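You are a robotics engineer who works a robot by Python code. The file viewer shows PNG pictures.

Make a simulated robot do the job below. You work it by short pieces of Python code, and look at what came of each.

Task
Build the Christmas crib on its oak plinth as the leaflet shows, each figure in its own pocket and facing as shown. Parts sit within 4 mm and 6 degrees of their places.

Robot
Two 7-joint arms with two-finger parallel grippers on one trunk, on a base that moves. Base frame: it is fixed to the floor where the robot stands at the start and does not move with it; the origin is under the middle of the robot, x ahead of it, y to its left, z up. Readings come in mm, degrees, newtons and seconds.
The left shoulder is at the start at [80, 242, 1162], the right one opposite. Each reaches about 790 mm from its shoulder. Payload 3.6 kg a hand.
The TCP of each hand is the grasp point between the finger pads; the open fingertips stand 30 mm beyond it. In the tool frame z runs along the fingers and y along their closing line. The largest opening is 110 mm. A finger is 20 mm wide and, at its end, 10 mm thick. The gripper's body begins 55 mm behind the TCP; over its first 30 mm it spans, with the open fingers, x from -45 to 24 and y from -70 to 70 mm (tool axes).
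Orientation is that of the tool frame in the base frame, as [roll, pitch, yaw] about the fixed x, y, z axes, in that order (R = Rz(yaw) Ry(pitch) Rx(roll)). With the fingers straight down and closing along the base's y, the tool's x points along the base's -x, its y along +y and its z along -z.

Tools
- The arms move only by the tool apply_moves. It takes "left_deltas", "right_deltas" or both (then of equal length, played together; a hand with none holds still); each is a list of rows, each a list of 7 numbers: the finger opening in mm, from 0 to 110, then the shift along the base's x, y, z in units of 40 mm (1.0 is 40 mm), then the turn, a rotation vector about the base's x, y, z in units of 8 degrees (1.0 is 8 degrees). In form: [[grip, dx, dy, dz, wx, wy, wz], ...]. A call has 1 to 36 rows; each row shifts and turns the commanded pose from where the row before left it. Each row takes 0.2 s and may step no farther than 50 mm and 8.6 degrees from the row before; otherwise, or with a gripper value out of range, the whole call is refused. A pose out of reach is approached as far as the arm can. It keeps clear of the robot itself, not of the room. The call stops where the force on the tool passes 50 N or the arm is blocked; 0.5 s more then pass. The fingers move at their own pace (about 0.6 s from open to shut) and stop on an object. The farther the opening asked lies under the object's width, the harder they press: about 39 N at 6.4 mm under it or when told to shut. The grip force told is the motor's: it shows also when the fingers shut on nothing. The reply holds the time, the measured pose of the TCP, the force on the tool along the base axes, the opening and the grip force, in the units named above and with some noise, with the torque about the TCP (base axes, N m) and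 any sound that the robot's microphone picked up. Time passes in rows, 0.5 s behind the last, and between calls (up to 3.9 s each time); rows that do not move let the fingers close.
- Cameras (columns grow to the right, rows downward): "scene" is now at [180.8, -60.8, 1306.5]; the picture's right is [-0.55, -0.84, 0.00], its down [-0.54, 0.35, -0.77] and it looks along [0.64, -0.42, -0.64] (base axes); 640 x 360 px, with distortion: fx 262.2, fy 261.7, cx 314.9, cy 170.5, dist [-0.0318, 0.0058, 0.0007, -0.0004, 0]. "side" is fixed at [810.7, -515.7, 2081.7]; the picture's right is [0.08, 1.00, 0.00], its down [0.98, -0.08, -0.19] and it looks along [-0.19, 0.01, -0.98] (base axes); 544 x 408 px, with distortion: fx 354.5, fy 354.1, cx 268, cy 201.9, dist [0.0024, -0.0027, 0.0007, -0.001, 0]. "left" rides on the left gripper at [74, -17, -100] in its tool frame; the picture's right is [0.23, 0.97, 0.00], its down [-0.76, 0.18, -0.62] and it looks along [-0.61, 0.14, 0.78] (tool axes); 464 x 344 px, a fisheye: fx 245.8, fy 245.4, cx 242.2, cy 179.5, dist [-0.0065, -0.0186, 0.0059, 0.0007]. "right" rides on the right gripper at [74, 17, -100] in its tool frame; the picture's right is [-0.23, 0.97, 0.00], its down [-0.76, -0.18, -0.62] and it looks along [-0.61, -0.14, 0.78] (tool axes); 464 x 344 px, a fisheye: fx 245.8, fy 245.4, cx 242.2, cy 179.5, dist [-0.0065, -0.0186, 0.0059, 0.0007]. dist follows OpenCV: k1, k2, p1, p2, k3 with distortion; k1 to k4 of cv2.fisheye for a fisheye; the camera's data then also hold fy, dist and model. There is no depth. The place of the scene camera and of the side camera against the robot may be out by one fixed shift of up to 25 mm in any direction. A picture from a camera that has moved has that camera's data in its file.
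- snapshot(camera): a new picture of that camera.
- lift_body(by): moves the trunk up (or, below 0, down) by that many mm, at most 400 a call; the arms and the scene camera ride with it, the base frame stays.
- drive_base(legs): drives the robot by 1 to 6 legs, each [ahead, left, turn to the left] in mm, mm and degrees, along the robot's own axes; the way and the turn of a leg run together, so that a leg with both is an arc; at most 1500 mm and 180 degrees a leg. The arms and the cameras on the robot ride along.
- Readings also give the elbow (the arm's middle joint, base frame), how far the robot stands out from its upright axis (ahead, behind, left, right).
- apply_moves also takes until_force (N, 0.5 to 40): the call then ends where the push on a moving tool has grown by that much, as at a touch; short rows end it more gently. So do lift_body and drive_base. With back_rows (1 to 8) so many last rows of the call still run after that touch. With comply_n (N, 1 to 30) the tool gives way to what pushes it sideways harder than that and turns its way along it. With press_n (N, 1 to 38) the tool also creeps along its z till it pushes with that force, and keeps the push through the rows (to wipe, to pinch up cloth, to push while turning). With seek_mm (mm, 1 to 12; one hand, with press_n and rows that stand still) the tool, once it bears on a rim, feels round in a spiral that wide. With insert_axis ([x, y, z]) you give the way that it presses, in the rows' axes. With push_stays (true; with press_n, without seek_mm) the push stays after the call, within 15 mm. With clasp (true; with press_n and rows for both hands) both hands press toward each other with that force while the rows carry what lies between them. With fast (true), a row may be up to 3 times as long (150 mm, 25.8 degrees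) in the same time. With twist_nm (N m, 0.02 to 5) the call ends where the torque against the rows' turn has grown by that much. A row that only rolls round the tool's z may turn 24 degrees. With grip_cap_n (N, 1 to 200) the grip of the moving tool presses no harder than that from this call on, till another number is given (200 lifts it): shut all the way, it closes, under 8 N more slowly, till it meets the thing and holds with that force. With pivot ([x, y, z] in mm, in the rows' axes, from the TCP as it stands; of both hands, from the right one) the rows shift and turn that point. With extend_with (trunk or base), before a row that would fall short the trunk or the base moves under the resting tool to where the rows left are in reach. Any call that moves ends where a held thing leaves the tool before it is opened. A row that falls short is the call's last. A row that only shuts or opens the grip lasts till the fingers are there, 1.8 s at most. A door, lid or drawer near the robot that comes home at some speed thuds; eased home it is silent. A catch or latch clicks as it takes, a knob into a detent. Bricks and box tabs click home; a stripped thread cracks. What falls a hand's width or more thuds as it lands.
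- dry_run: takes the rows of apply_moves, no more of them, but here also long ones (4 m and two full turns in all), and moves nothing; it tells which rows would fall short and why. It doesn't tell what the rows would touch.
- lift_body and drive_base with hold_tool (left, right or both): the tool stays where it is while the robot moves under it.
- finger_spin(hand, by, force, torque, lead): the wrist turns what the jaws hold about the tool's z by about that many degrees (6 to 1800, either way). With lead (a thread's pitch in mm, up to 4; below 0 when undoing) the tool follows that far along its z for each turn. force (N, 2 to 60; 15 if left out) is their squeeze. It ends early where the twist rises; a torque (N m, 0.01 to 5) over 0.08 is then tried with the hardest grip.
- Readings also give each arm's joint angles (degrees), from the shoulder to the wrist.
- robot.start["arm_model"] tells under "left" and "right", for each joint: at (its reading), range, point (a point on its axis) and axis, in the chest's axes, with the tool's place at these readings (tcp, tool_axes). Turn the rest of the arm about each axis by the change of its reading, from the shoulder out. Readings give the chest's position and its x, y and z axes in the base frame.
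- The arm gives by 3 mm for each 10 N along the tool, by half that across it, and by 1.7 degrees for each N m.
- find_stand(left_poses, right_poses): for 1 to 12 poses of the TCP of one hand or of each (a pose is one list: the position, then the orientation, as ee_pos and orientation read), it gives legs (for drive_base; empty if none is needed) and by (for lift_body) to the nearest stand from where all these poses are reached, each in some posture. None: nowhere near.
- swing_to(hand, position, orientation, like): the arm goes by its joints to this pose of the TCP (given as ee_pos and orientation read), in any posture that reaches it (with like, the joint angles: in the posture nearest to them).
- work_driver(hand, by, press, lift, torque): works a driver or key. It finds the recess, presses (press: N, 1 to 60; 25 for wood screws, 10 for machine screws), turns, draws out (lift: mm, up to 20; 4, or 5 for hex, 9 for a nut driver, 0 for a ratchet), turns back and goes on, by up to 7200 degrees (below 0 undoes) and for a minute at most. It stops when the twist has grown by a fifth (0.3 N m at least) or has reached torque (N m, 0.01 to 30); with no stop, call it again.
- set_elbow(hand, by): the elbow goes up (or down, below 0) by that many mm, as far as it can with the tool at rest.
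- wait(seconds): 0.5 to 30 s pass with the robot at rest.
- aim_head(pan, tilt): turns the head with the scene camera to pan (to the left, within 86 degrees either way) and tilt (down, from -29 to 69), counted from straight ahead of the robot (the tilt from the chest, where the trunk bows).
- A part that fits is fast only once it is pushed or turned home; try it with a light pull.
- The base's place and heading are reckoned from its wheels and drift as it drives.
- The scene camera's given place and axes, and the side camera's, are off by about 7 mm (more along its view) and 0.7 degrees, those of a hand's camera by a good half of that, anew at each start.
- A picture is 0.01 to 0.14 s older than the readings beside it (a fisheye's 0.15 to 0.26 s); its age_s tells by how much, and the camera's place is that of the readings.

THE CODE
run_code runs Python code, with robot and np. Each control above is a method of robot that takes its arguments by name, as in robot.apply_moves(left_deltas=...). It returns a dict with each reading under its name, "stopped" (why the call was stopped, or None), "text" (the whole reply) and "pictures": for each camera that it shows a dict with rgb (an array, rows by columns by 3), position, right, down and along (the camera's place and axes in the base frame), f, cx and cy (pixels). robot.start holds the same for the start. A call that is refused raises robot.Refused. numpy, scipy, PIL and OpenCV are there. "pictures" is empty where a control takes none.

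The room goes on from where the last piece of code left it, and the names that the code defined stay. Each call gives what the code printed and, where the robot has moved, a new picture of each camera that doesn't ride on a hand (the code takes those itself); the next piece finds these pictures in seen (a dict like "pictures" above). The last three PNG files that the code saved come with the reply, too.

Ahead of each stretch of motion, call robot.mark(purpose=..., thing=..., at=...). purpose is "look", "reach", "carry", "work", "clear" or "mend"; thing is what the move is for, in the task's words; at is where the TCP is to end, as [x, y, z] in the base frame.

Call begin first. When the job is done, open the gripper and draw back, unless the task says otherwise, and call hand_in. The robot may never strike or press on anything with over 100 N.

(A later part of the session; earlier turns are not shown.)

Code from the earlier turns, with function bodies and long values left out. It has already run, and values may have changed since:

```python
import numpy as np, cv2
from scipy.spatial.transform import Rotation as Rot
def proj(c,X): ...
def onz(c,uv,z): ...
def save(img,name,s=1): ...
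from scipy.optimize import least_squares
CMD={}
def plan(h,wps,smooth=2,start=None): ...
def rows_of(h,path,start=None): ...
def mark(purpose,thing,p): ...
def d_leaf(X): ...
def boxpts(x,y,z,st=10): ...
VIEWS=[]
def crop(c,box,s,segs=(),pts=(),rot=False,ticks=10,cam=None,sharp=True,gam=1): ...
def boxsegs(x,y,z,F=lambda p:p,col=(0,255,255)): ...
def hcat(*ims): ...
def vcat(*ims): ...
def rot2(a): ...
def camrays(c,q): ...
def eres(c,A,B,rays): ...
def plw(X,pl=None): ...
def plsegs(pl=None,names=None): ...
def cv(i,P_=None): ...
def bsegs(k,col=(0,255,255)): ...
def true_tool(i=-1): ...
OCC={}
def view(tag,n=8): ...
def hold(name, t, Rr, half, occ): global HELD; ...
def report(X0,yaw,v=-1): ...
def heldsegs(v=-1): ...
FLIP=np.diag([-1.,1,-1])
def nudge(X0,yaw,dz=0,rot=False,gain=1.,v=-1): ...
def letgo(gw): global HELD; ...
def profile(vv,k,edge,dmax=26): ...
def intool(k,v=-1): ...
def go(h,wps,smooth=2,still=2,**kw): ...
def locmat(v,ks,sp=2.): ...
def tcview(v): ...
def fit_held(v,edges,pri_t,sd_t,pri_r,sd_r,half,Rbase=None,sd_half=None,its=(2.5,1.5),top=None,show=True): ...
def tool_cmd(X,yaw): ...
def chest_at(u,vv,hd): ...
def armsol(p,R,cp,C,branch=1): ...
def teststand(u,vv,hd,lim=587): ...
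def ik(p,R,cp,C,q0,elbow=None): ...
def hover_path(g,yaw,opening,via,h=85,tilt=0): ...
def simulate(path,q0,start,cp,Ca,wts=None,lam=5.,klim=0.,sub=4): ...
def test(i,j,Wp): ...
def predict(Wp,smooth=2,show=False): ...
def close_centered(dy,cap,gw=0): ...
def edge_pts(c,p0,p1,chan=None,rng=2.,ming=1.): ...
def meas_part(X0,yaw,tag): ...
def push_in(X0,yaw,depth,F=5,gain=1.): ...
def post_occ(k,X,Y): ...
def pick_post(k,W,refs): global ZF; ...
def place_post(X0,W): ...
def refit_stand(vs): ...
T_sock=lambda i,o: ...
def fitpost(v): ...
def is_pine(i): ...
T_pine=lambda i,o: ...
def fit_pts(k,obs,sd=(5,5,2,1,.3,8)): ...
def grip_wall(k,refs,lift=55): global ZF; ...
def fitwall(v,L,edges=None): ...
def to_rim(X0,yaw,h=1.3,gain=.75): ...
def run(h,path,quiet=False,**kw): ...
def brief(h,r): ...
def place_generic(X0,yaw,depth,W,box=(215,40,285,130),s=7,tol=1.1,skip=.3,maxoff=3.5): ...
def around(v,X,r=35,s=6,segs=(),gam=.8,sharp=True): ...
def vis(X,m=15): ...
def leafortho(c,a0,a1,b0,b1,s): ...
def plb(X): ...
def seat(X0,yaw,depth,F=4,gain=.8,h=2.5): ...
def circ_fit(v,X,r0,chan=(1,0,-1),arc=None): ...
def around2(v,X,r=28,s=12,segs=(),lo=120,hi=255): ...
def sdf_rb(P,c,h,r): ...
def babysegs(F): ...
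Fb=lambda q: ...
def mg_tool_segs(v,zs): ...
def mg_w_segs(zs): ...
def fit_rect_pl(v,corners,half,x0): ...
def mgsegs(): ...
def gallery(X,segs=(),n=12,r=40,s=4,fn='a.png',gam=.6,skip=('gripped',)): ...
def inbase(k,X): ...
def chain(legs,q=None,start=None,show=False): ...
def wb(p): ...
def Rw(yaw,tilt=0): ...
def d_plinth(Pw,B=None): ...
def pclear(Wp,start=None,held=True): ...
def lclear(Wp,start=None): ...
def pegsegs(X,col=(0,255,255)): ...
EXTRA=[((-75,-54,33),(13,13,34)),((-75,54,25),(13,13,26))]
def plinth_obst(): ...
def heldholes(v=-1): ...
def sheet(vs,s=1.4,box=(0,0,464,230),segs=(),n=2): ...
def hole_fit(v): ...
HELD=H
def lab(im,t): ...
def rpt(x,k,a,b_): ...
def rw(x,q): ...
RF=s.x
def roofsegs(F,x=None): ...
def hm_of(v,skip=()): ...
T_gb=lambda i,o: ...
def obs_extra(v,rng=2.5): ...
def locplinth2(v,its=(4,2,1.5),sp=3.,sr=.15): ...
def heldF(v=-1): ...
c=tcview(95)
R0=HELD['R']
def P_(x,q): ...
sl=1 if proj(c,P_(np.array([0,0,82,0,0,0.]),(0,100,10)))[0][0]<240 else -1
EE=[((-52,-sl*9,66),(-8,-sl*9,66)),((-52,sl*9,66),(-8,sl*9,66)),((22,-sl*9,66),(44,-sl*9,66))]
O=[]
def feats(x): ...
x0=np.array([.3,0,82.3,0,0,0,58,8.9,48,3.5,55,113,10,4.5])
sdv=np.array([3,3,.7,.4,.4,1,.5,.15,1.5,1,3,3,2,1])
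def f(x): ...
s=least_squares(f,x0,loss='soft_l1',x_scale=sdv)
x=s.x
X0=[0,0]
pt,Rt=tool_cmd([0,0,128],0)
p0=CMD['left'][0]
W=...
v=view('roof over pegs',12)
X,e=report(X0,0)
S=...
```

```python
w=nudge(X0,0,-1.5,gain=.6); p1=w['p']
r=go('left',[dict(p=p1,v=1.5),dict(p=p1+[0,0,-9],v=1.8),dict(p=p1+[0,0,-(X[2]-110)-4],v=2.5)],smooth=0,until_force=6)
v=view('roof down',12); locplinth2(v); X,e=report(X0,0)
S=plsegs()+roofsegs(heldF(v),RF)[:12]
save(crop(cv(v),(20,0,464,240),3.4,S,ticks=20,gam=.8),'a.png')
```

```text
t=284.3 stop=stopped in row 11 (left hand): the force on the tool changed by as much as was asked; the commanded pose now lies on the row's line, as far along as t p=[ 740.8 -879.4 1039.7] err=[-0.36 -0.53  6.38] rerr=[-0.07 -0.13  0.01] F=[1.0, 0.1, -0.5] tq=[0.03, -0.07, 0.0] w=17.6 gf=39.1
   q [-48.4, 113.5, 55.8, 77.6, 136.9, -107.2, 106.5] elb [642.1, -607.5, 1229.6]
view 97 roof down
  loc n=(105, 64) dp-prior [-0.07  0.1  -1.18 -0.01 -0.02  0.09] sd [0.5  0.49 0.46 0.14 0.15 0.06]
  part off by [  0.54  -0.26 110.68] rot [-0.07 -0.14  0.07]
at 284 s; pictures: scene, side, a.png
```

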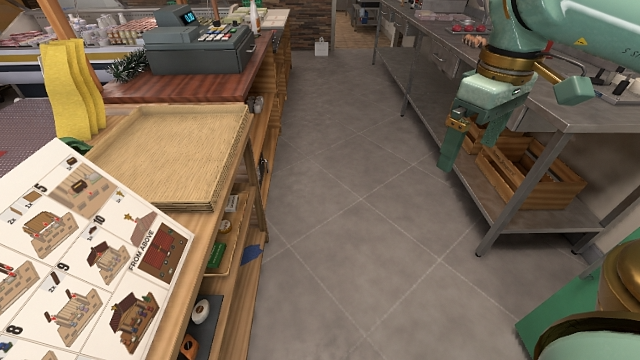

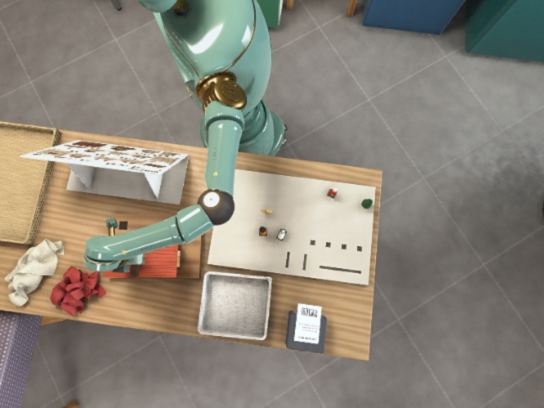

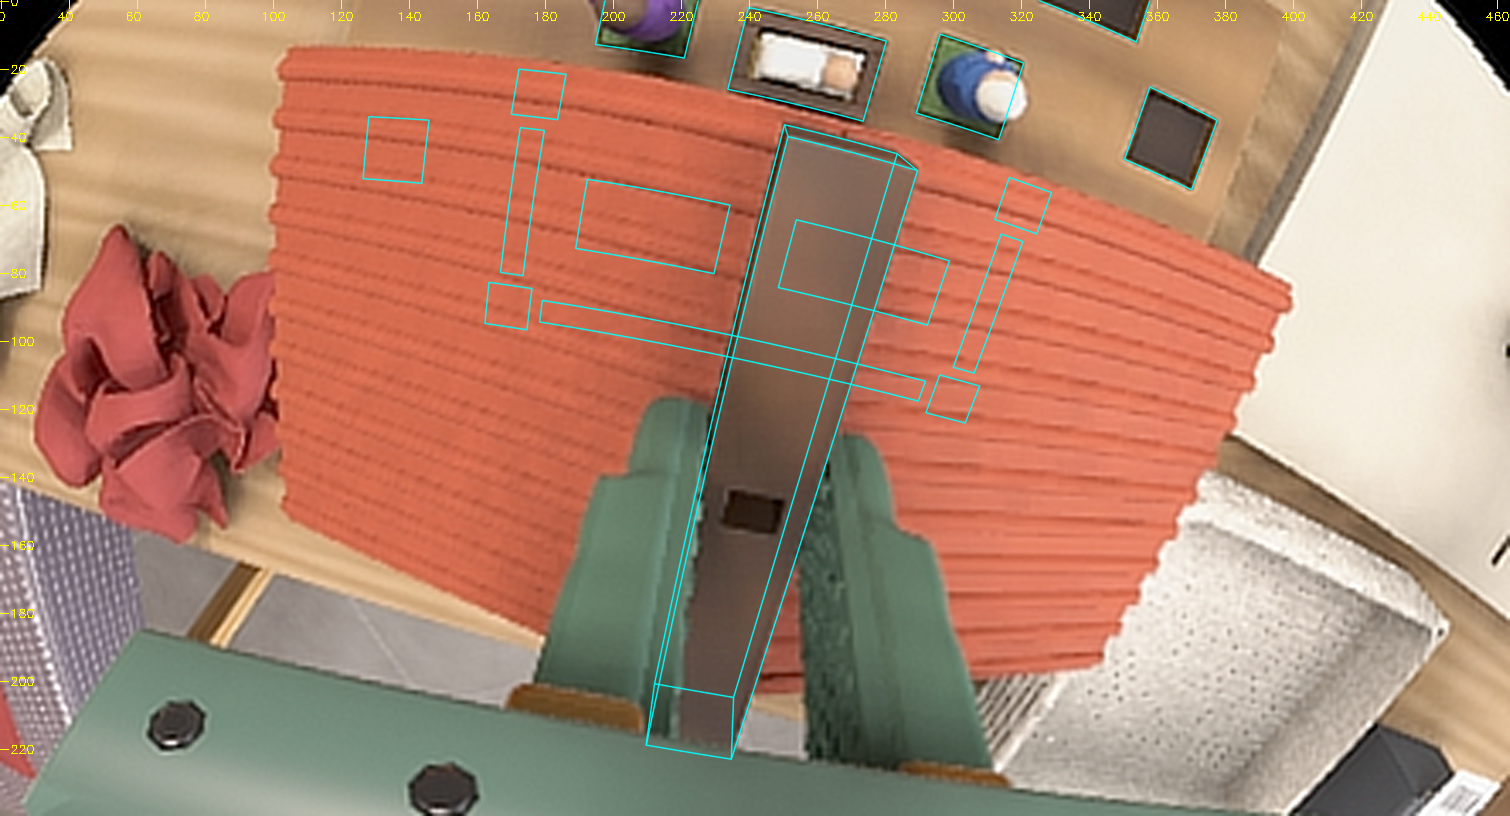

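```python
Xs=np.array([602,-478,855.])
L_=[]
for v in range(len(VIEWS)):
    c=cv(v); d=Xs-c['position']
    if d@c['along']<20: continue
    q=proj(c,Xs)[0]
    if 5<q[0]<459 and 5<q[1]<200 and np.linalg.norm(d)<330 and 'grip' not in VIEWS[v]['tag']: L_.append((int(np.linalg.norm(d)),v))
L_.sort(); print(L_)
ims=[lab(around(v,Xs,34,5,gam=.9),v) for _,v in L_[:12]]
save(vcat(*[hcat(*ims[i:i+4]) for i in range(0,len(ims),4)]),'a.png')
```

```text
[(174, 88), (209, 65), (221, 67), (254, 11), (274, 3), (290, 10)]
at 284 s; pictures: a.png
```

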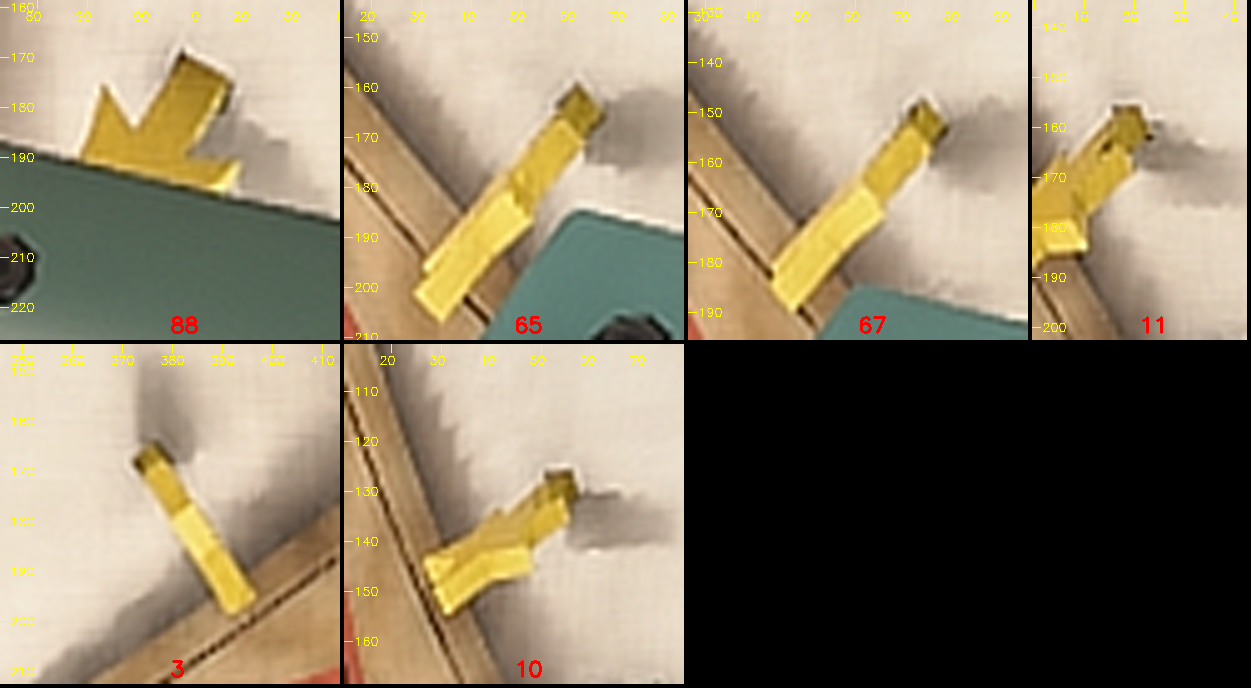

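```python
def starpoly(Ro,hc,ri=.45):
    return np.array([((Ro if i%2==0 else Ro*ri)*np.cos(np.radians(90+36*i)),hc+(Ro if i%2==0 else Ro*ri)*np.sin(np.radians(90+36*i))) for i in range(10)])
def starsegs(F,Ro,hc,z0=0,col=(255,0,255),th=3,ri=.45):
    Pp=starpoly(Ro,hc,ri); S=[]
    for y in(-th,th):
        S+=[(F((Pp[i,0],y,Pp[i,1])),F((Pp[(i+1)%10,0],y,Pp[(i+1)%10,1])),col) for i in range(10)]
    S+=[(F((a,-th,b_)),F((a,th,b_)),col) for a,b_ in Pp[::2]]
    return S+boxsegs((-4,4),(-th,th),(z0,hc-Ro*.5),F,(0,255,255))
def sw_(x,q): return np.array([x[0],x[1],836.5])+rot2(x[2])@np.array(q,float)
def spt(x,k,y):
    if k in('s-','s+'): return (4 if k=='s+' else -4,y*3,0)
    Pp=starpoly(x[4],x[3])[2*k]; return (Pp[0],y*3,Pp[1])
# x axis ~ world +y ; +y side = toward the robot (-x). tips: 0 top,1 upper -x,2 lower -x,3 lower +x,4 upper +x
SO=[(88,'s-',1,(107.7,169.3)),(88,'s+',1,(117.5,175)),(88,2,1,(92.3,175.7)),(88,3,1,(119.3,190.7)),(65,0,1,(28.5,200.5)),(65,0,-1,(34.3,207)),(65,'s+',1,(61.5,159.5)),(65,'s+',-1,(67,165.5)),
    (67,0,1,(43,184.5)),(67,0,-1,(47.7,189.7)),(10,0,1,(26.5,144)),(10,'s+',1,(55.5,126)),(3,'s+',1,(372.5,168.3)),(3,'s+',-1,(377,164.5))]
f=lambda x:np.concatenate([proj(cv(v),sw_(x,spt(x,k,y)))[0]-q for v,k,y,q in SO])
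s=least_squares(f,[602,-478,75,25,19.],loss='soft_l1'); SF=s.x; print(SF,np.round(s.fun.reshape(-1,2),1).tolist())
S=starsegs(lambda q:sw_(SF,q),SF[4],SF[3])
ims=[lab(around(v,Xs,34,7,S,gam=.9),v) for v in (88,65,10,3,2)]+[lab(crop(cv(79),(0,25,68,93),7,S),79)]
save(vcat(*[hcat(*ims[i:i+3]) for i in range(0,len(ims),3)]),'a.png')
```

```text
[ 603.54 -482.05   80.76   27.13   18.61] [[0.8, 1.2], [0.1, 0.4], [1.2, 0.8], [0.4, -0.2], [0.2, 0.8], [-0.2, -0.1], [-1.7, 2.4], [-2.7, 1.5], [-1.1, -1.1], [-0.9, -0.9], [1.6, 5.1], [-1.6, 0.5], [0.7, 1.1], [0.2, 1.7]]
at 284 s; pictures: a.png
```

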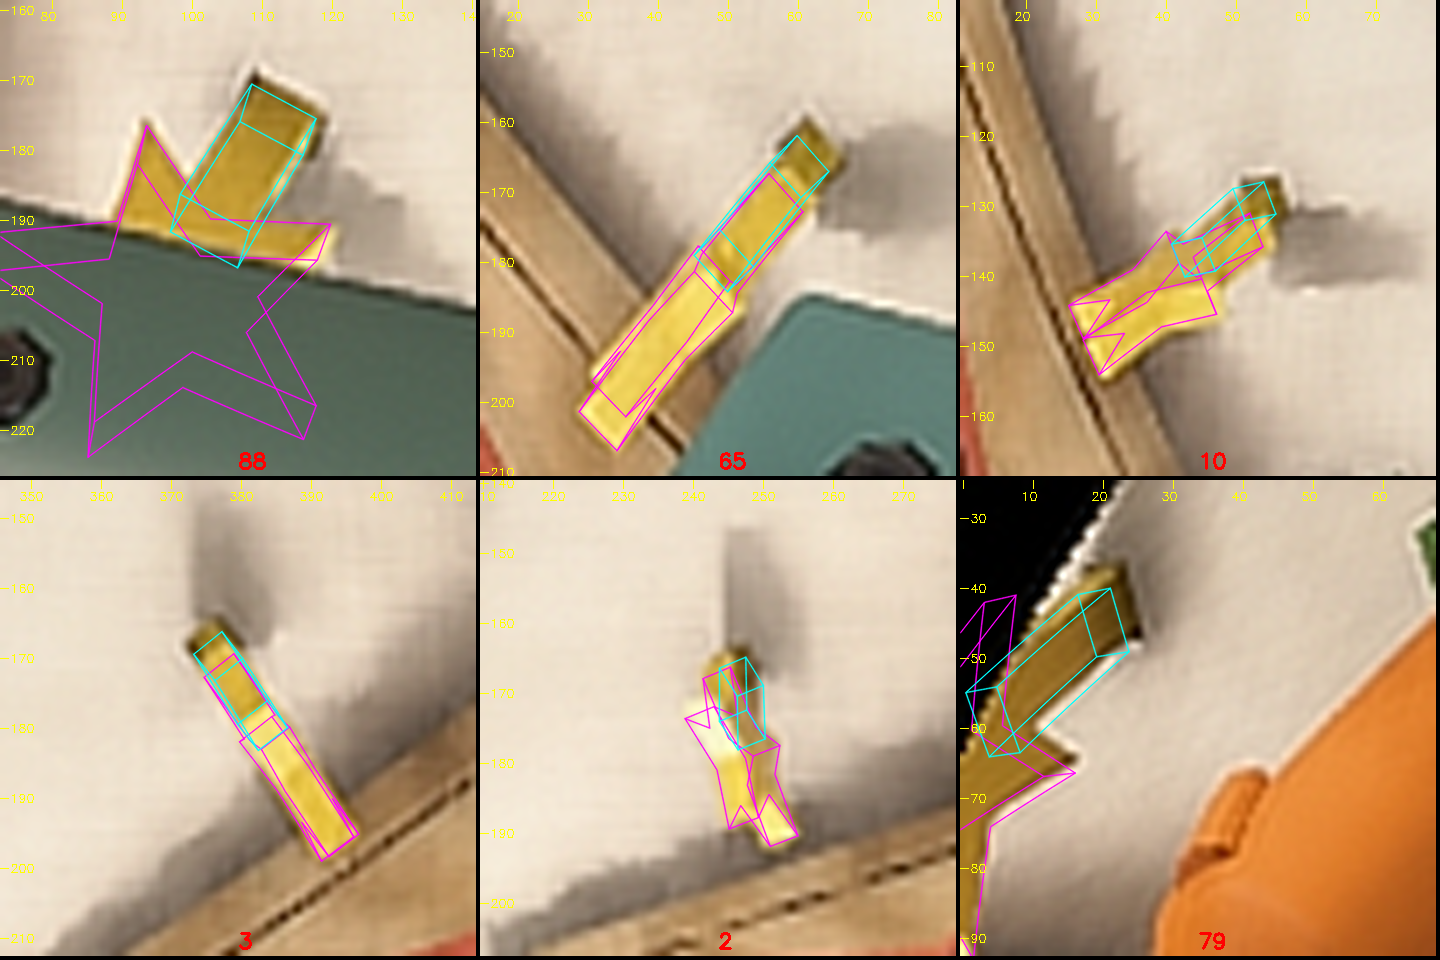

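```python
p0=CMD['left'][0]
EXTRA+= [((0,0,117),(60,115,7)),((0,0,130),(60,100,6)),((0,0,142),(60,70,6)),((0,0,153),(60,40,5)),((0,0,167),(58,9,9))]
gs=wb([603.7,-481.3,836.5+49]); Rs_=Rw(80-180)
toS=[dict(p=p0+[0,0,20],v=16,g=32),dict(p=p0+[-3,20,34],v=25),dict(p=plb([-30,150,215]),R=Rw(-35),v=42),dict(p=[630,-560,990],R=Rs_,g=26,v=42),dict(p=gs+[0,0,55],v=35),dict(p=gs+[0,0,30],v=25),dict(p=gs,v=14)]
Spl=[dict(p=gs+[0,0,25],v=12),dict(p=gs+[5,-25,90],v=35),dict(p=[690,-690,1085],R=Rw(-94.3),v=42),dict(p=plb([0,30,254]),v=42),dict(p=plb([0,0,252]),v=20),dict(p=plb([0,0,242]),v=8)]
chain([('toS',toS),('Spl',Spl)],show=True); pclear(toS,start=(p0,CMD['left'][1],32),held=False); lclear(toS)
print(robot.dry_run(left_deltas=rows_of('left',plan('left',toS)))['text'])
```

```text
[ -48.  114.   56.   77.  137. -108.  107.] [ 646. -605. 1231.] 0.0
     [ -46.  114.   56.   77.  139. -110.  108.] [ 645. -602. 1235.] 0.0
     [ -43.  111.   55.   80.  140. -114.  109.] [ 646. -589. 1235.] 0.0
     [ -40.  106.   56.   85.  140. -118.  108.] [ 647. -562. 1225.] 0.0
     [ -36.   99.   56.   92.  140. -124.  105.] [ 647. -531. 1206.] 0.0
     [ -33.   92.   57.   97.  141. -131.  101.] [ 644. -503. 1183.] 0.0
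     [ -31.   86.   59.  102.  144. -139.   99.] [ 637. -479. 1157.] 0.0
     [ -31.   80.   62.  106.  148. -147.   97.] [ 628. -460. 1135.] 0.0
     [ -32.   75.   65.  111.  151. -152.   94.] [ 619. -444. 1117.] 0.0
     [ -34.   71.   68.  115.  154. -157.   90.] [ 607. -428. 1102.] 0.0
     [ -36.   66.   71.  119.  157. -161.   85.] [ 594. -412. 1088.] 0.0
     [ -40.   62.   75.  123.  157. -161.   76.] [ 578. -394. 1080.] 0.0
     [ -43.   57.   77.  126.  157. -161.   67.] [ 560. -377. 1072.] 0.0
     [ -45.   53.   79.  129.  156. -161.   57.] [ 541. -361. 1064.] 0.0
     [ -46.   48.   81.  131.  156. -161.   47.] [ 519. -347. 1056.] 0.0
     [ -47.   42.   82.  134.  154. -162.   38.] [ 492. -333. 1045.] 0.0
     [ -47.   35.   82.  135.  151. -162.   30.] [ 459. -323. 1031.] 0.0
     [ -46.   28.   83.  135.  147. -162.   23.] [ 425. -318. 1016.] 0.0
     [ -44.   23.   82.  135.  142. -162.   16.] [ 400. -322.  998.] 0.0
     [ -41.   20.   79.  134.  137. -162.   13.] [ 388. -331.  981.] 0.0
     [ -38.   18.   77.  133.  132. -162.   10.] [ 381. -340.  968.] 0.0
     [ -37.   17.   76.  132.  130. -162.    8.] [ 377. -347.  959.] 0.0
     [ -36.   16.   76.  132.  129. -162.    7.] [ 375. -350.  955.] 0.0
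toS: rows 23 arm-leaf 218 hand-leaf 129 low elbow [ 375. -350.  955.] miss 0.0 J7 7..109 end [ -36.   16.   76.  132.  129. -162.    7.] [ 375. -350.  955.]
     [ -37.   17.   76.  132.  129. -162.    8.] [ 376. -347.  959.] 0.0
     [ -38.   18.   77.  133.  131. -160.    8.] [ 380. -340.  968.] 0.0
     [ -42.   20.   78.  134.  134. -158.   10.] [ 389. -329.  984.] 0.0
     [ -47.   25.   81.  135.  138. -155.   13.] [ 406. -316. 1010.] 0.0
     [ -52.   31.   85.  136.  142. -151.   17.] [ 432. -306. 1042.] 0.0
     [ -56.   38.   88.  135.  145. -148.   22.] [ 467. -309. 1070.] 0.0
     [ -59.   47.   90.  132.  147. -145.   27.] [ 506. -323. 1094.] 0.0
     [ -62.   55.   92.  129.  148. -143.   32.] [ 542. -344. 1116.] 0.0
     [ -64.   63.   94.  124.  151. -143.   37.] [ 572. -371. 1134.] 0.0
     [ -64.   71.   96.  118.  154. -146.   42.] [ 598. -402. 1147.] 0.0
     [ -64.   78.   97.  112.  155. -147.   45.] [ 618. -435. 1159.] 0.0
     [ -64.   85.   96.  106.  153. -145.   45.] [ 634. -470. 1170.] 0.0
     [ -64.   92.   94.   98.  150. -142.   42.] [ 645. -506. 1180.] 0.0
     [ -64.  100.   93.   90.  147. -140.   39.] [ 651. -543. 1190.] 0.0
     [ -64.  106.   91.   82.  144. -137.   35.] [ 652. -578. 1199.] 0.0
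     [ -64.  111.   90.   76.  142. -135.   33.] [ 650. -603. 1205.] 0.0
     [ -64.  113.   89.   74.  141. -133.   31.] [ 649. -612. 1207.] 0.0
     [ -64.  113.   88.   74.  140. -131.   30.] [ 649. -614. 1207.] 0.0
     [ -64.  113.   87.   75.  140. -130.   30.] [ 649. -613. 1207.] 0.0
Spl: rows 19 arm-leaf 208 hand-leaf 130 low elbow [ 376. -347.  959.] miss 0.0 J7 8..45 end [ -64.  113.   87.   75.  140. -130.   30.] [ 649. -613. 1207.]
  clearance hand [7, 5, 16, 21, 35, 42, 50, 56, 63, 75, 94, 116, 139, 152, 159, 167, 185, 208, 222, 225, 225, 225, 225]
  leaflet [155, 157, 157, 150, 137, 129, 137, 150, 143, 145, 145, 140, 143, 156, 175, 199, 224, 248, 264, 267, 267, 267, 267] worst (129, [100, -40, -82]) end (267, [-45, -70, -125])
every row is in reach
at 284 s; pictures: scene, side
```

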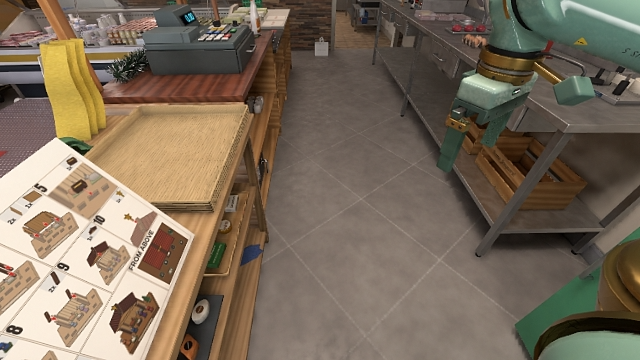

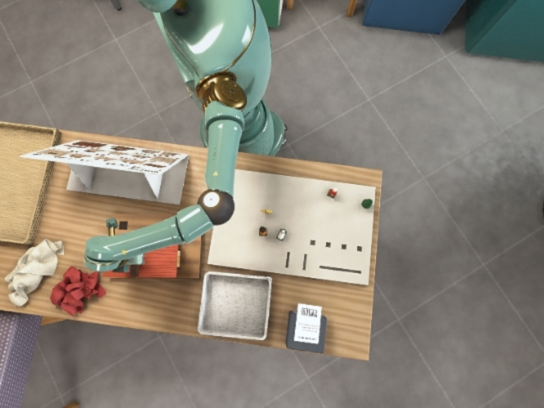

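```python
toS[0]['p']=p0+[0,0,26]; toS[1]['p']=p0+[-3,20,38]
mark('clear','roof',p0+[0,0,30])
letgo(32)
OCC['roof']=[(np.array(c_,float),np.eye(3),np.array(h,float)) for c_,h in EXTRA[-5:]]
v=view('roof released',12); vR=v; locplinth2(v)
mark('reach','star',gs)
r=go('left',toS)
v=view('at star',12)
S=starsegs(lambda q:sw_(SF,q),SF[4],SF[3])
save(hcat(crop(cv(v),(100,0,420,230),3,bsegs('sheep')+bsegs('shepherd'),ticks=20,gam=.8),crop(cv(v),(210,90,280,180),7.6,S)),'a.png')
FR_=lambda q:plw(np.array(q,float)+[0,0,110])
save(crop(cv(vR),(80,0,420,240),4,roofsegs(FR_),ticks=20,gam=.8),'b.png')
```

```text
t=284.6 stop=None p=[ 740.6 -879.3 1039. ] err=[-0.56 -0.43 -0.7 ] rerr=[ 0.02 -0.24  0.21] F=[0.08, 0.15, -0.8] tq=[0.01, -0.02, -0.02] w=31.8 gf=0.1
   q [-48.5, 113.6, 55.7, 77.7, 136.9, -107.1, 106.7] elb [642.1, -607.5, 1229.6]
view 98 roof released
  loc n=(106, 63) dp-prior [ 0.16 -0.81 -1.03 -0.03 -0.02 -0.08] sd [0.5  0.5  0.47 0.14 0.15 0.06]
t=289.7 stop=None p=[ 603.1 -479.2  883.6] err=[-0.6   0.75 -1.9 ] rerr=[-0.05  0.31  0.24] F=[0.16, -0.18, 0.46] tq=[-0.03, -0.01, 0.0] w=26.6 gf=0.1
   q [-44.8, 18.7, 73.1, 132.0, 116.6, -141.3, -4.6] elb [375.4, -322.2, 992.1]
view 99 at star
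at 290 s; pictures: scene, side, a.png, b.png
```

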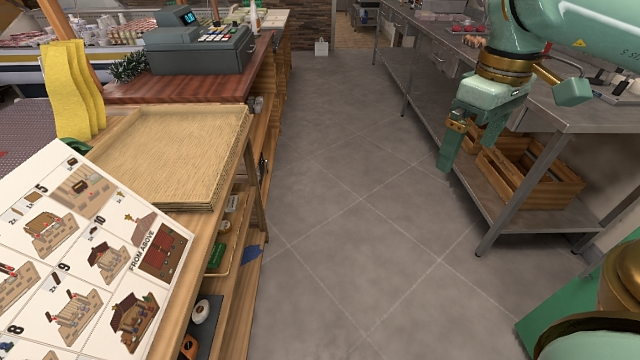

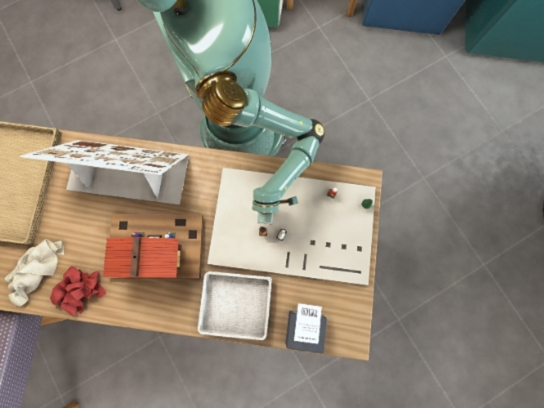

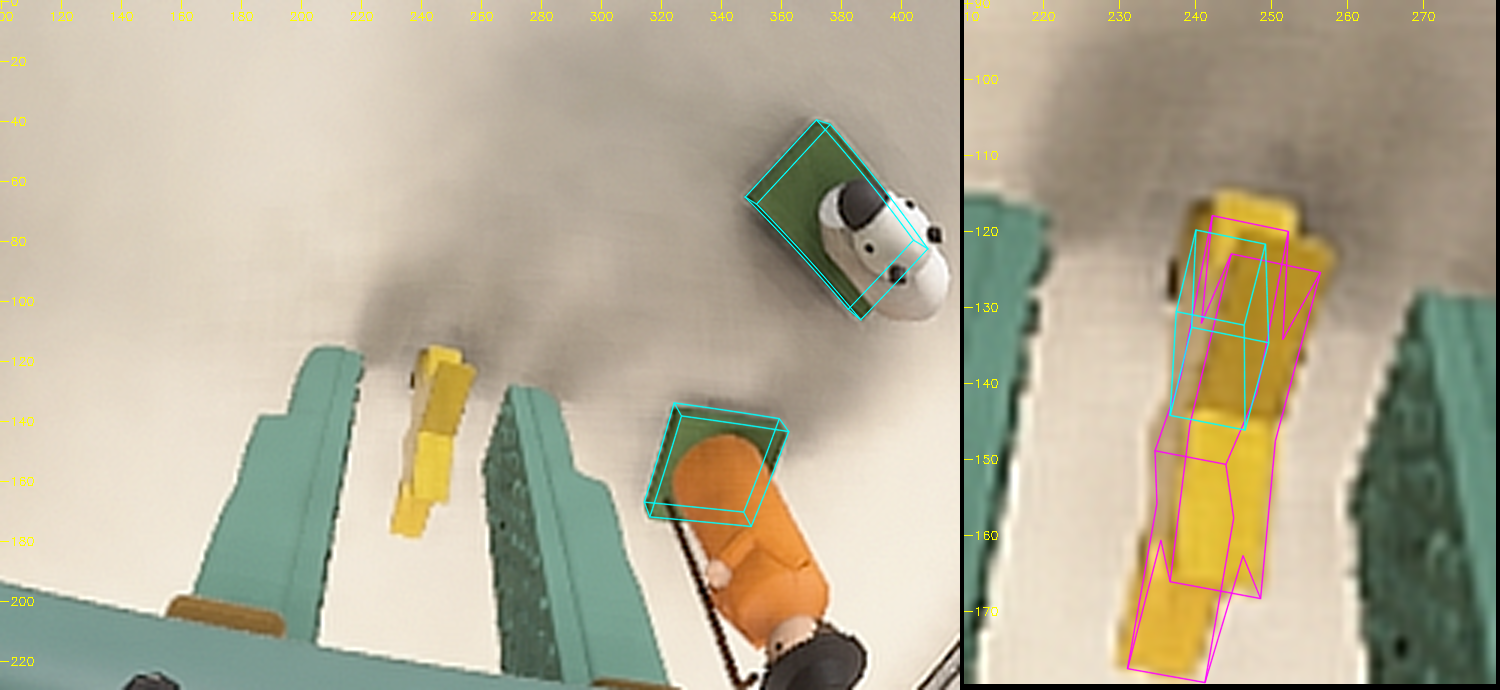

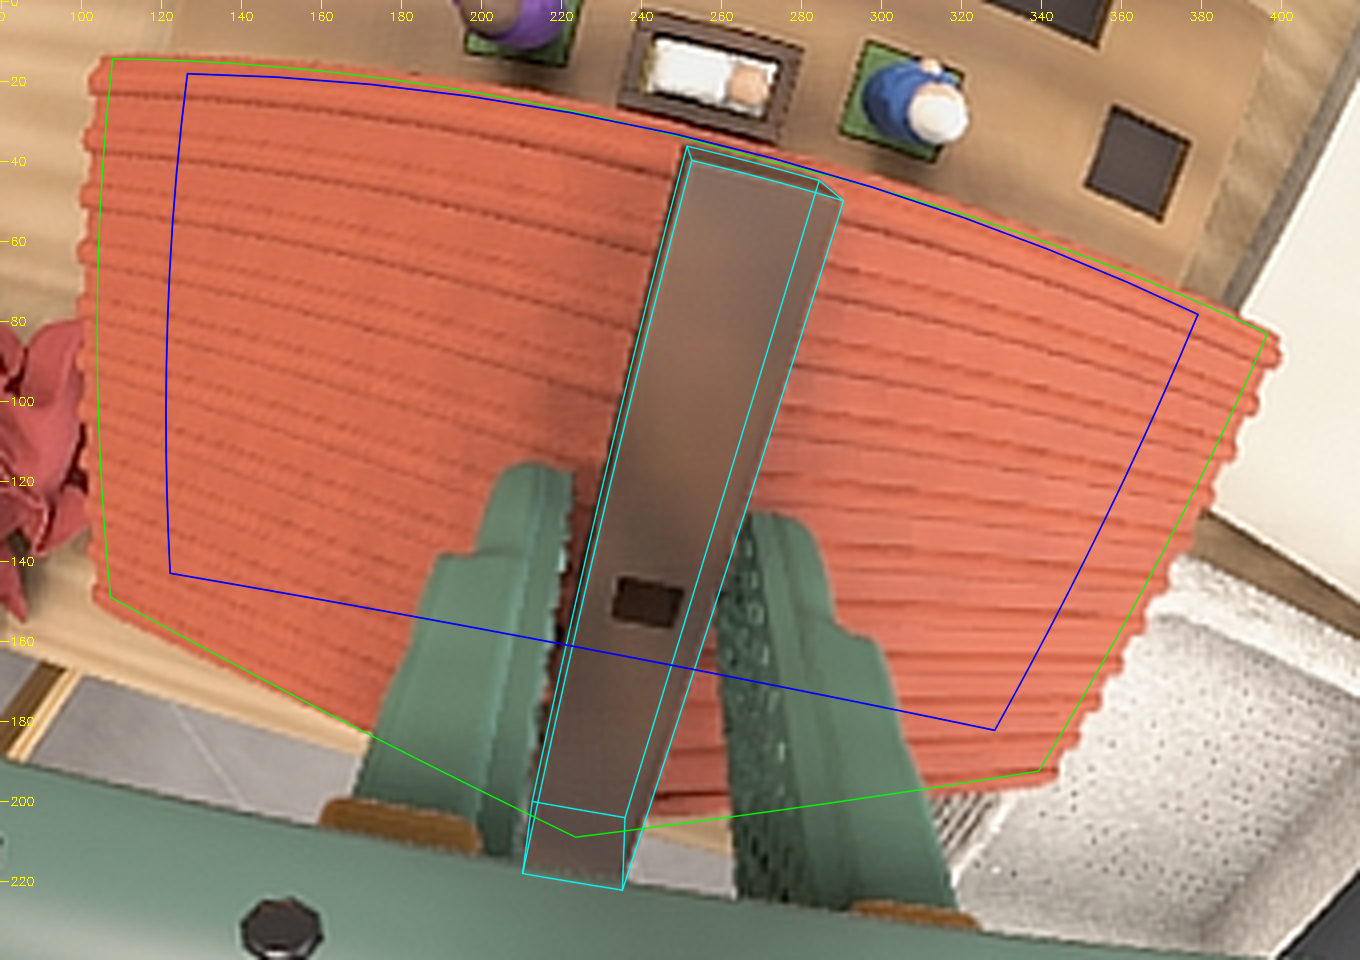

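```python
locmat(99,['sheep','shepherd'])
SO2=[(99,3,1,(242.5,114.3)),(99,3,-1,(253.3,116.7)),(99,4,1,(245.8,120)),(99,4,-1,(258.7,122.7)),(99,0,1,(236.7,165.7)),(99,0,-1,(248.8,167.8)),(99,1,1,(229.5,177)),(99,1,-1,(240,179))]
SO3=[o for o in SO if not (o[0]==10 and o[1]==0) and o[1] not in('s+','s-')]+[(88,'s-',1,(107.9,170)),(88,'s+',1,(117.3,175.3))]
def sw2(x,q): return np.array([x[0],x[1],836.5])+rot2(x[2])@Rot.from_euler('xy',x[5:7],degrees=True).as_matrix()@np.array(q,float)
f=lambda x:np.concatenate([(proj(cv(v),sw2(x,spt(x,k,y)))[0]-q)/(.4 if v==99 else 1.) for v,k,y,q in SO2+SO3]+[x[5:7]/1.5])
s=least_squares(f,np.r_[SF,0,0],loss='soft_l1'); SF2=s.x; print(SF2,np.round(np.sqrt(np.diag(np.linalg.inv(s.jac.T@s.jac))),2),np.round(s.fun[:-2].reshape(-1,2),1).tolist())
p,R=true_tool(99); print('tcp',p,'centre in tool',R.T@(sw2(SF2,(0,0,SF2[3]))-p),'foot',R.T@(sw2(SF2,(0,0,-12))-p),'tool yaw',np.degrees(np.arctan2(R[1,0],R[0,0])))
S=starsegs(lambda q:sw2(SF2,q),SF2[4],SF2[3],z0=-12)
save(hcat(crop(cv(99),(215,100,275,185),10,S),crop(cv(99),(215,100,275,185),10,[],gam=.7,ticks=5)),'a.png')
```

```text
locmat 99 [37, 66] [ 0.67  0.14 -1.18 -0.02 -0.01 -0.11] sd [0.16 0.22 0.29]
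[ 603.91 -480.57   78.89   26.05   19.56    0.5    -0.37] [0.3  0.39 0.45 0.53 0.15 0.45 0.44] [[0.6, 0.8], [-1.5, 0.7], [1.1, -0.3], [-1.7, -0.2], [0.2, -0.4], [-0.2, 0.5], [0.5, 0.5], [-0.4, 0.5], [3.5, -0.4], [3.7, 0.0], [1.2, 0.6], [0.8, -0.2], [-0.1, -1.3], [0.1, -1.1], [2.4, 1.5], [2.1, 1.4]]
tcp [ 603.28 -480.72  882.9 ] centre in tool [ 0.09  0.94 20.34] foot [ 0.35  0.86 58.39] tool yaw 80.14559405105872
at 290 s; pictures: a.png
```

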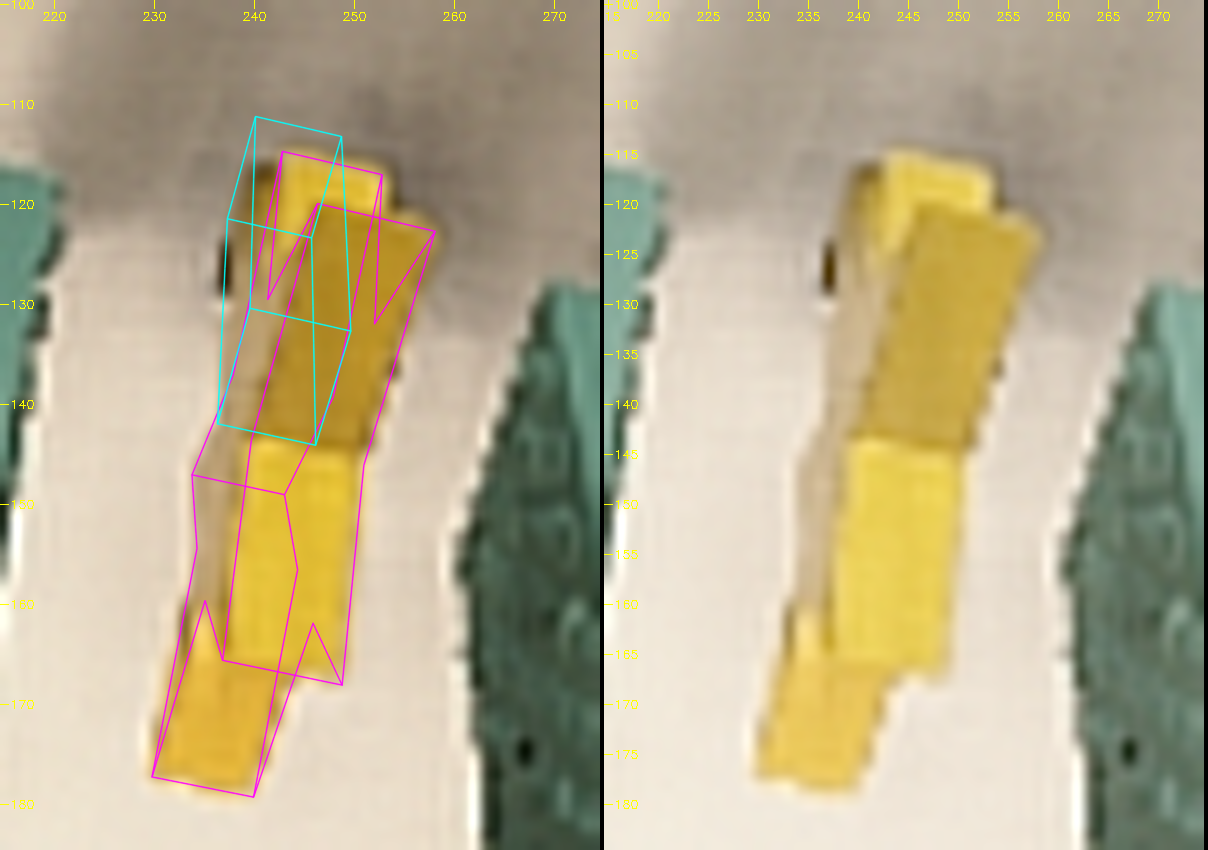

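```python
p,R,g=CMD['left']; p2=p+R[:,1]*.65; R2=rot2(-1.2)@R
r=run('left',[(p2,R2,g-6),(p2,R2,0.),(p2,R2,0.),(p2,R2,0.),(p2,R2,0.)],grip_cap_n=30)
v=view('star gripped',12); locmat(v,['sheep','shepherd']); p_,R_=true_tool(v); print(p_)
hold('star',[.3,0,p_[2]-836.5+12],FLIP,[4,3,11],[([0,0,11],[5,4,12]),([0,0,40],[20,4,19])])
mark('carry','star',plb([0,0,176-15+HELD['t'][2]]))
r=go('left',[dict(p=p2+[0,0,14],v=6),dict(p=p2+[0,0,28],v=12)],smooth=1)
v=view('star lifted',12)
S=starsegs(heldF(v),19.8,38.05,z0=0)
save(hcat(crop(cv(v-1),(215,100,275,185),9,[],gam=.7,ticks=5),crop(cv(v),(215,100,275,185),9,[],gam=.7,ticks=5),crop(cv(v),(215,100,275,185),9,S,ticks=5)),'a.png')
```

```text
t=291.4 stop=None p=[ 603.9 -478.6  886.7] err=[-0.44  1.46  1.2 ] rerr=[0.06 0.29 0.14] F=[0.13, -0.52, 1.38] tq=[-0.02, -0.01, 0.0] w=5.8 gf=28.8
   q [-44.7, 18.9, 73.3, 131.8, 116.9, -141.5, -5.8] elb [376.8, -320.4, 992.7]
view 100 star gripped
  locmat 100 [49, 67] [ 0.85 -0.63 -2.36 -0.01 -0.02 -0.1 ] sd [0.13 0.2  0.22]
[ 604.47 -480.69  883.46]
t=292.9 stop=None p=[ 603.6 -477.7  911.7] err=[-0.74  2.36 -1.8 ] rerr=[0.17 0.37 0.24] F=[-0.14, -0.34, 0.18] tq=[0.02, 0.01, 0.02] w=5.8 gf=29.0
   q [-50.8, 22.1, 77.3, 133.5, 122.5, -139.1, -3.0] elb [391.0, -305.1, 1024.4]
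view 101 star lifted
at 293 s; pictures: scene, side, a.png
```

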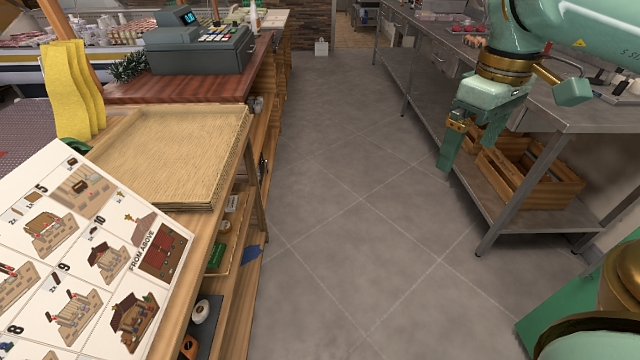

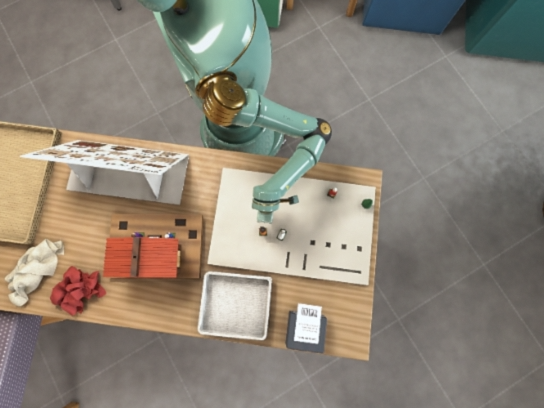

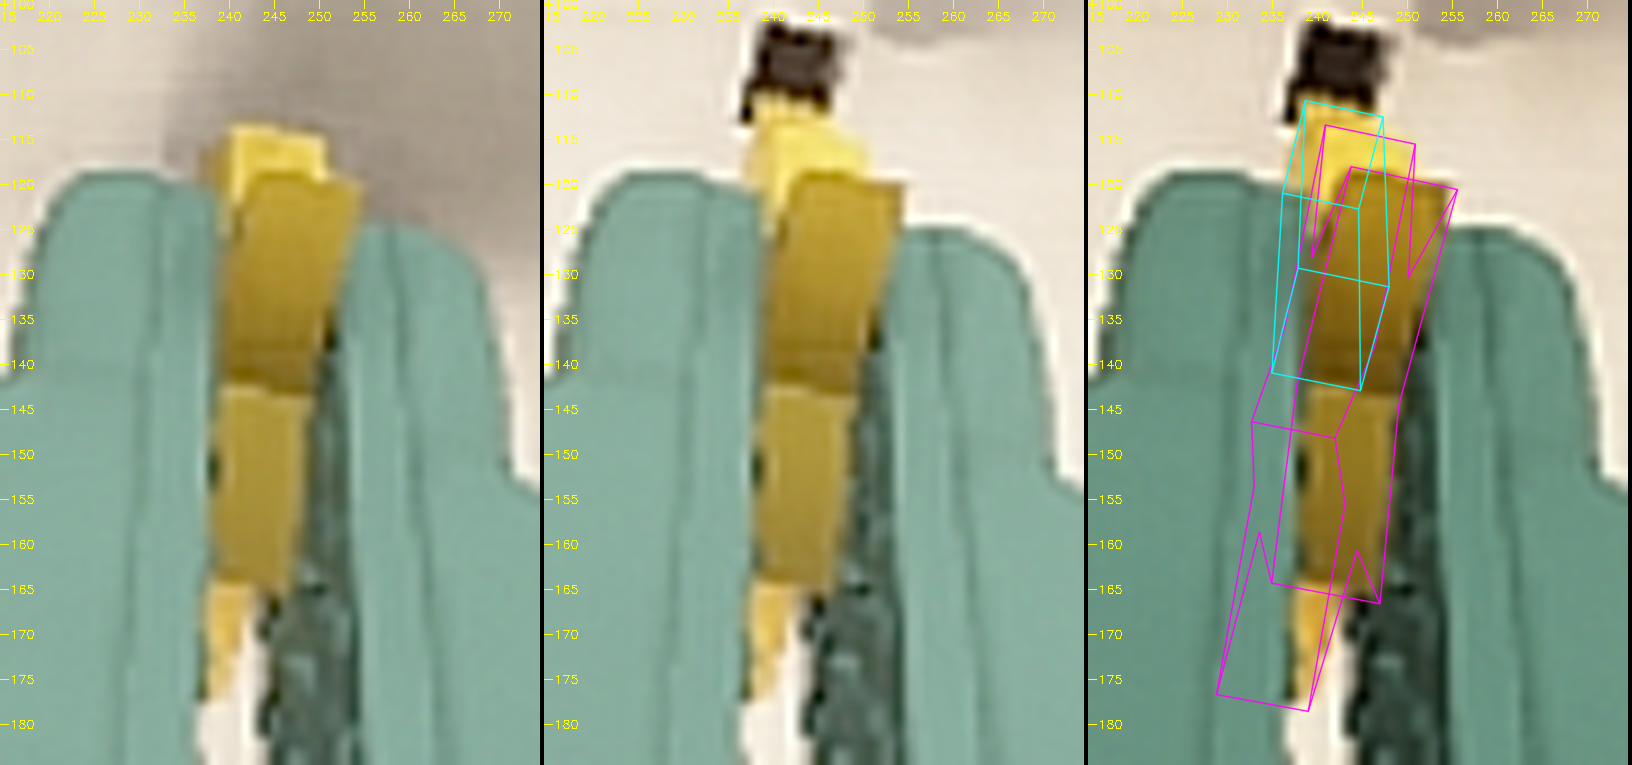

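```python
c=tcview(101)
e_=edge_pts(c,(239,110),(245.5,111.2),[1,1,0],2); print(e_)
q=(e_[0]+e_[-1])/2; q=np.array([242.15,np.interp(242.15,e_[:,0],e_[:,1])]); P0=onz(c,q[None],58.96)[0]; print('near bottom edge middle in tool',P0)
hold('star',[P0[0]-3.9,P0[1],58.96],FLIP,[3.9,2.9,11],[([0,0,11],[5,4,12]),([0,0,40],[20,4,19])])
X0=[0,0]; pt,Rt=tool_cmd([0,0,176+6.5],-90); p0=CMD['left'][0]; print(pt)
W=[dict(p=p0+[5,-20,62],v=32),dict(p=[690,-690,1085],R=Rt,v=42),dict(p=pt+[-3,35,14],v=42),dict(p=pt+[0,0,11],v=20),dict(p=pt,v=8)]
o=predict(W); pclear(W)
r=go('left',W,still=3)
v=view('star over ridge',12); locplinth2(v); X,e=report(X0,-90)
def holesegs(F,hx=3.4,hy=4.4,col=(0,255,0)):
    Q=[F((a*hx,b_*hy,66)) for a,b_ in((-1,-1),(1,-1),(1,1),(-1,1))]; return [(Q[i],Q[(i+1)%4],col) for i in range(4)]
S=roofsegs(FR_)[:12]+holesegs(FR_)+plsegs()
save(crop(cv(v),(20,0,464,240),3.4,S,ticks=20,gam=.8),'a.png')
save(hcat(crop(cv(v),(225,92,265,132),16,holesegs(FR_)+heldsegs(),gam=.7,ticks=5),crop(cv(v),(225,92,265,132),16,[],gam=.7,ticks=5)),'b.png')
```

```text
[[239.   110.  ]
 [239.98 110.18]
 [240.95 110.46]
 [241.91 110.74]
 [242.9  110.92]
 [243.86 111.2 ]
 [244.79 111.68]]
near bottom edge middle in tool [ 4.76 -0.68 58.96]
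[ 741.88 -879.94 1086.78]
  predict: arm-leaflet 208 hand-leaflet 131 lowest elbow 1031 miss 0.0 end q [ -64.  113.   87.   74.  140. -130.   30.] [ 648. -614. 1208.]
  clearance hand [221, 216, 207, 190, 172, 157, 130, 110, 98, 84, 74, 64, 50, 47, 43, 38, 35]
  clearance part [274, 265, 249, 221, 185, 151, 121, 100, 78, 60, 49, 40, 27, 17, 13, 8, 6]
t=297.0 stop=None p=[ 740.9 -879.2 1086.3] err=[-0.98  0.74 -0.48] rerr=[-0.29  0.12  0.33] F=[0.12, 0.1, -0.16] tq=[0.02, -0.03, 0.02] w=5.8 gf=28.9
   q [-51.4, 113.8, 68.2, 74.6, 141.4, -121.0, 23.6] elb [647.0, -606.7, 1233.2]
view 102 star over ridge
  loc n=(51, 0) dp-prior [-0.37  0.76  0.46  0.02  0.01  0.01] sd [0.82 0.9  0.64 0.15 0.15 0.28]
  part off by [ -1.44   0.37 182.88] rot [-0.31  0.14  0.33]
at 297 s; pictures: scene, side, a.png, b.png
```

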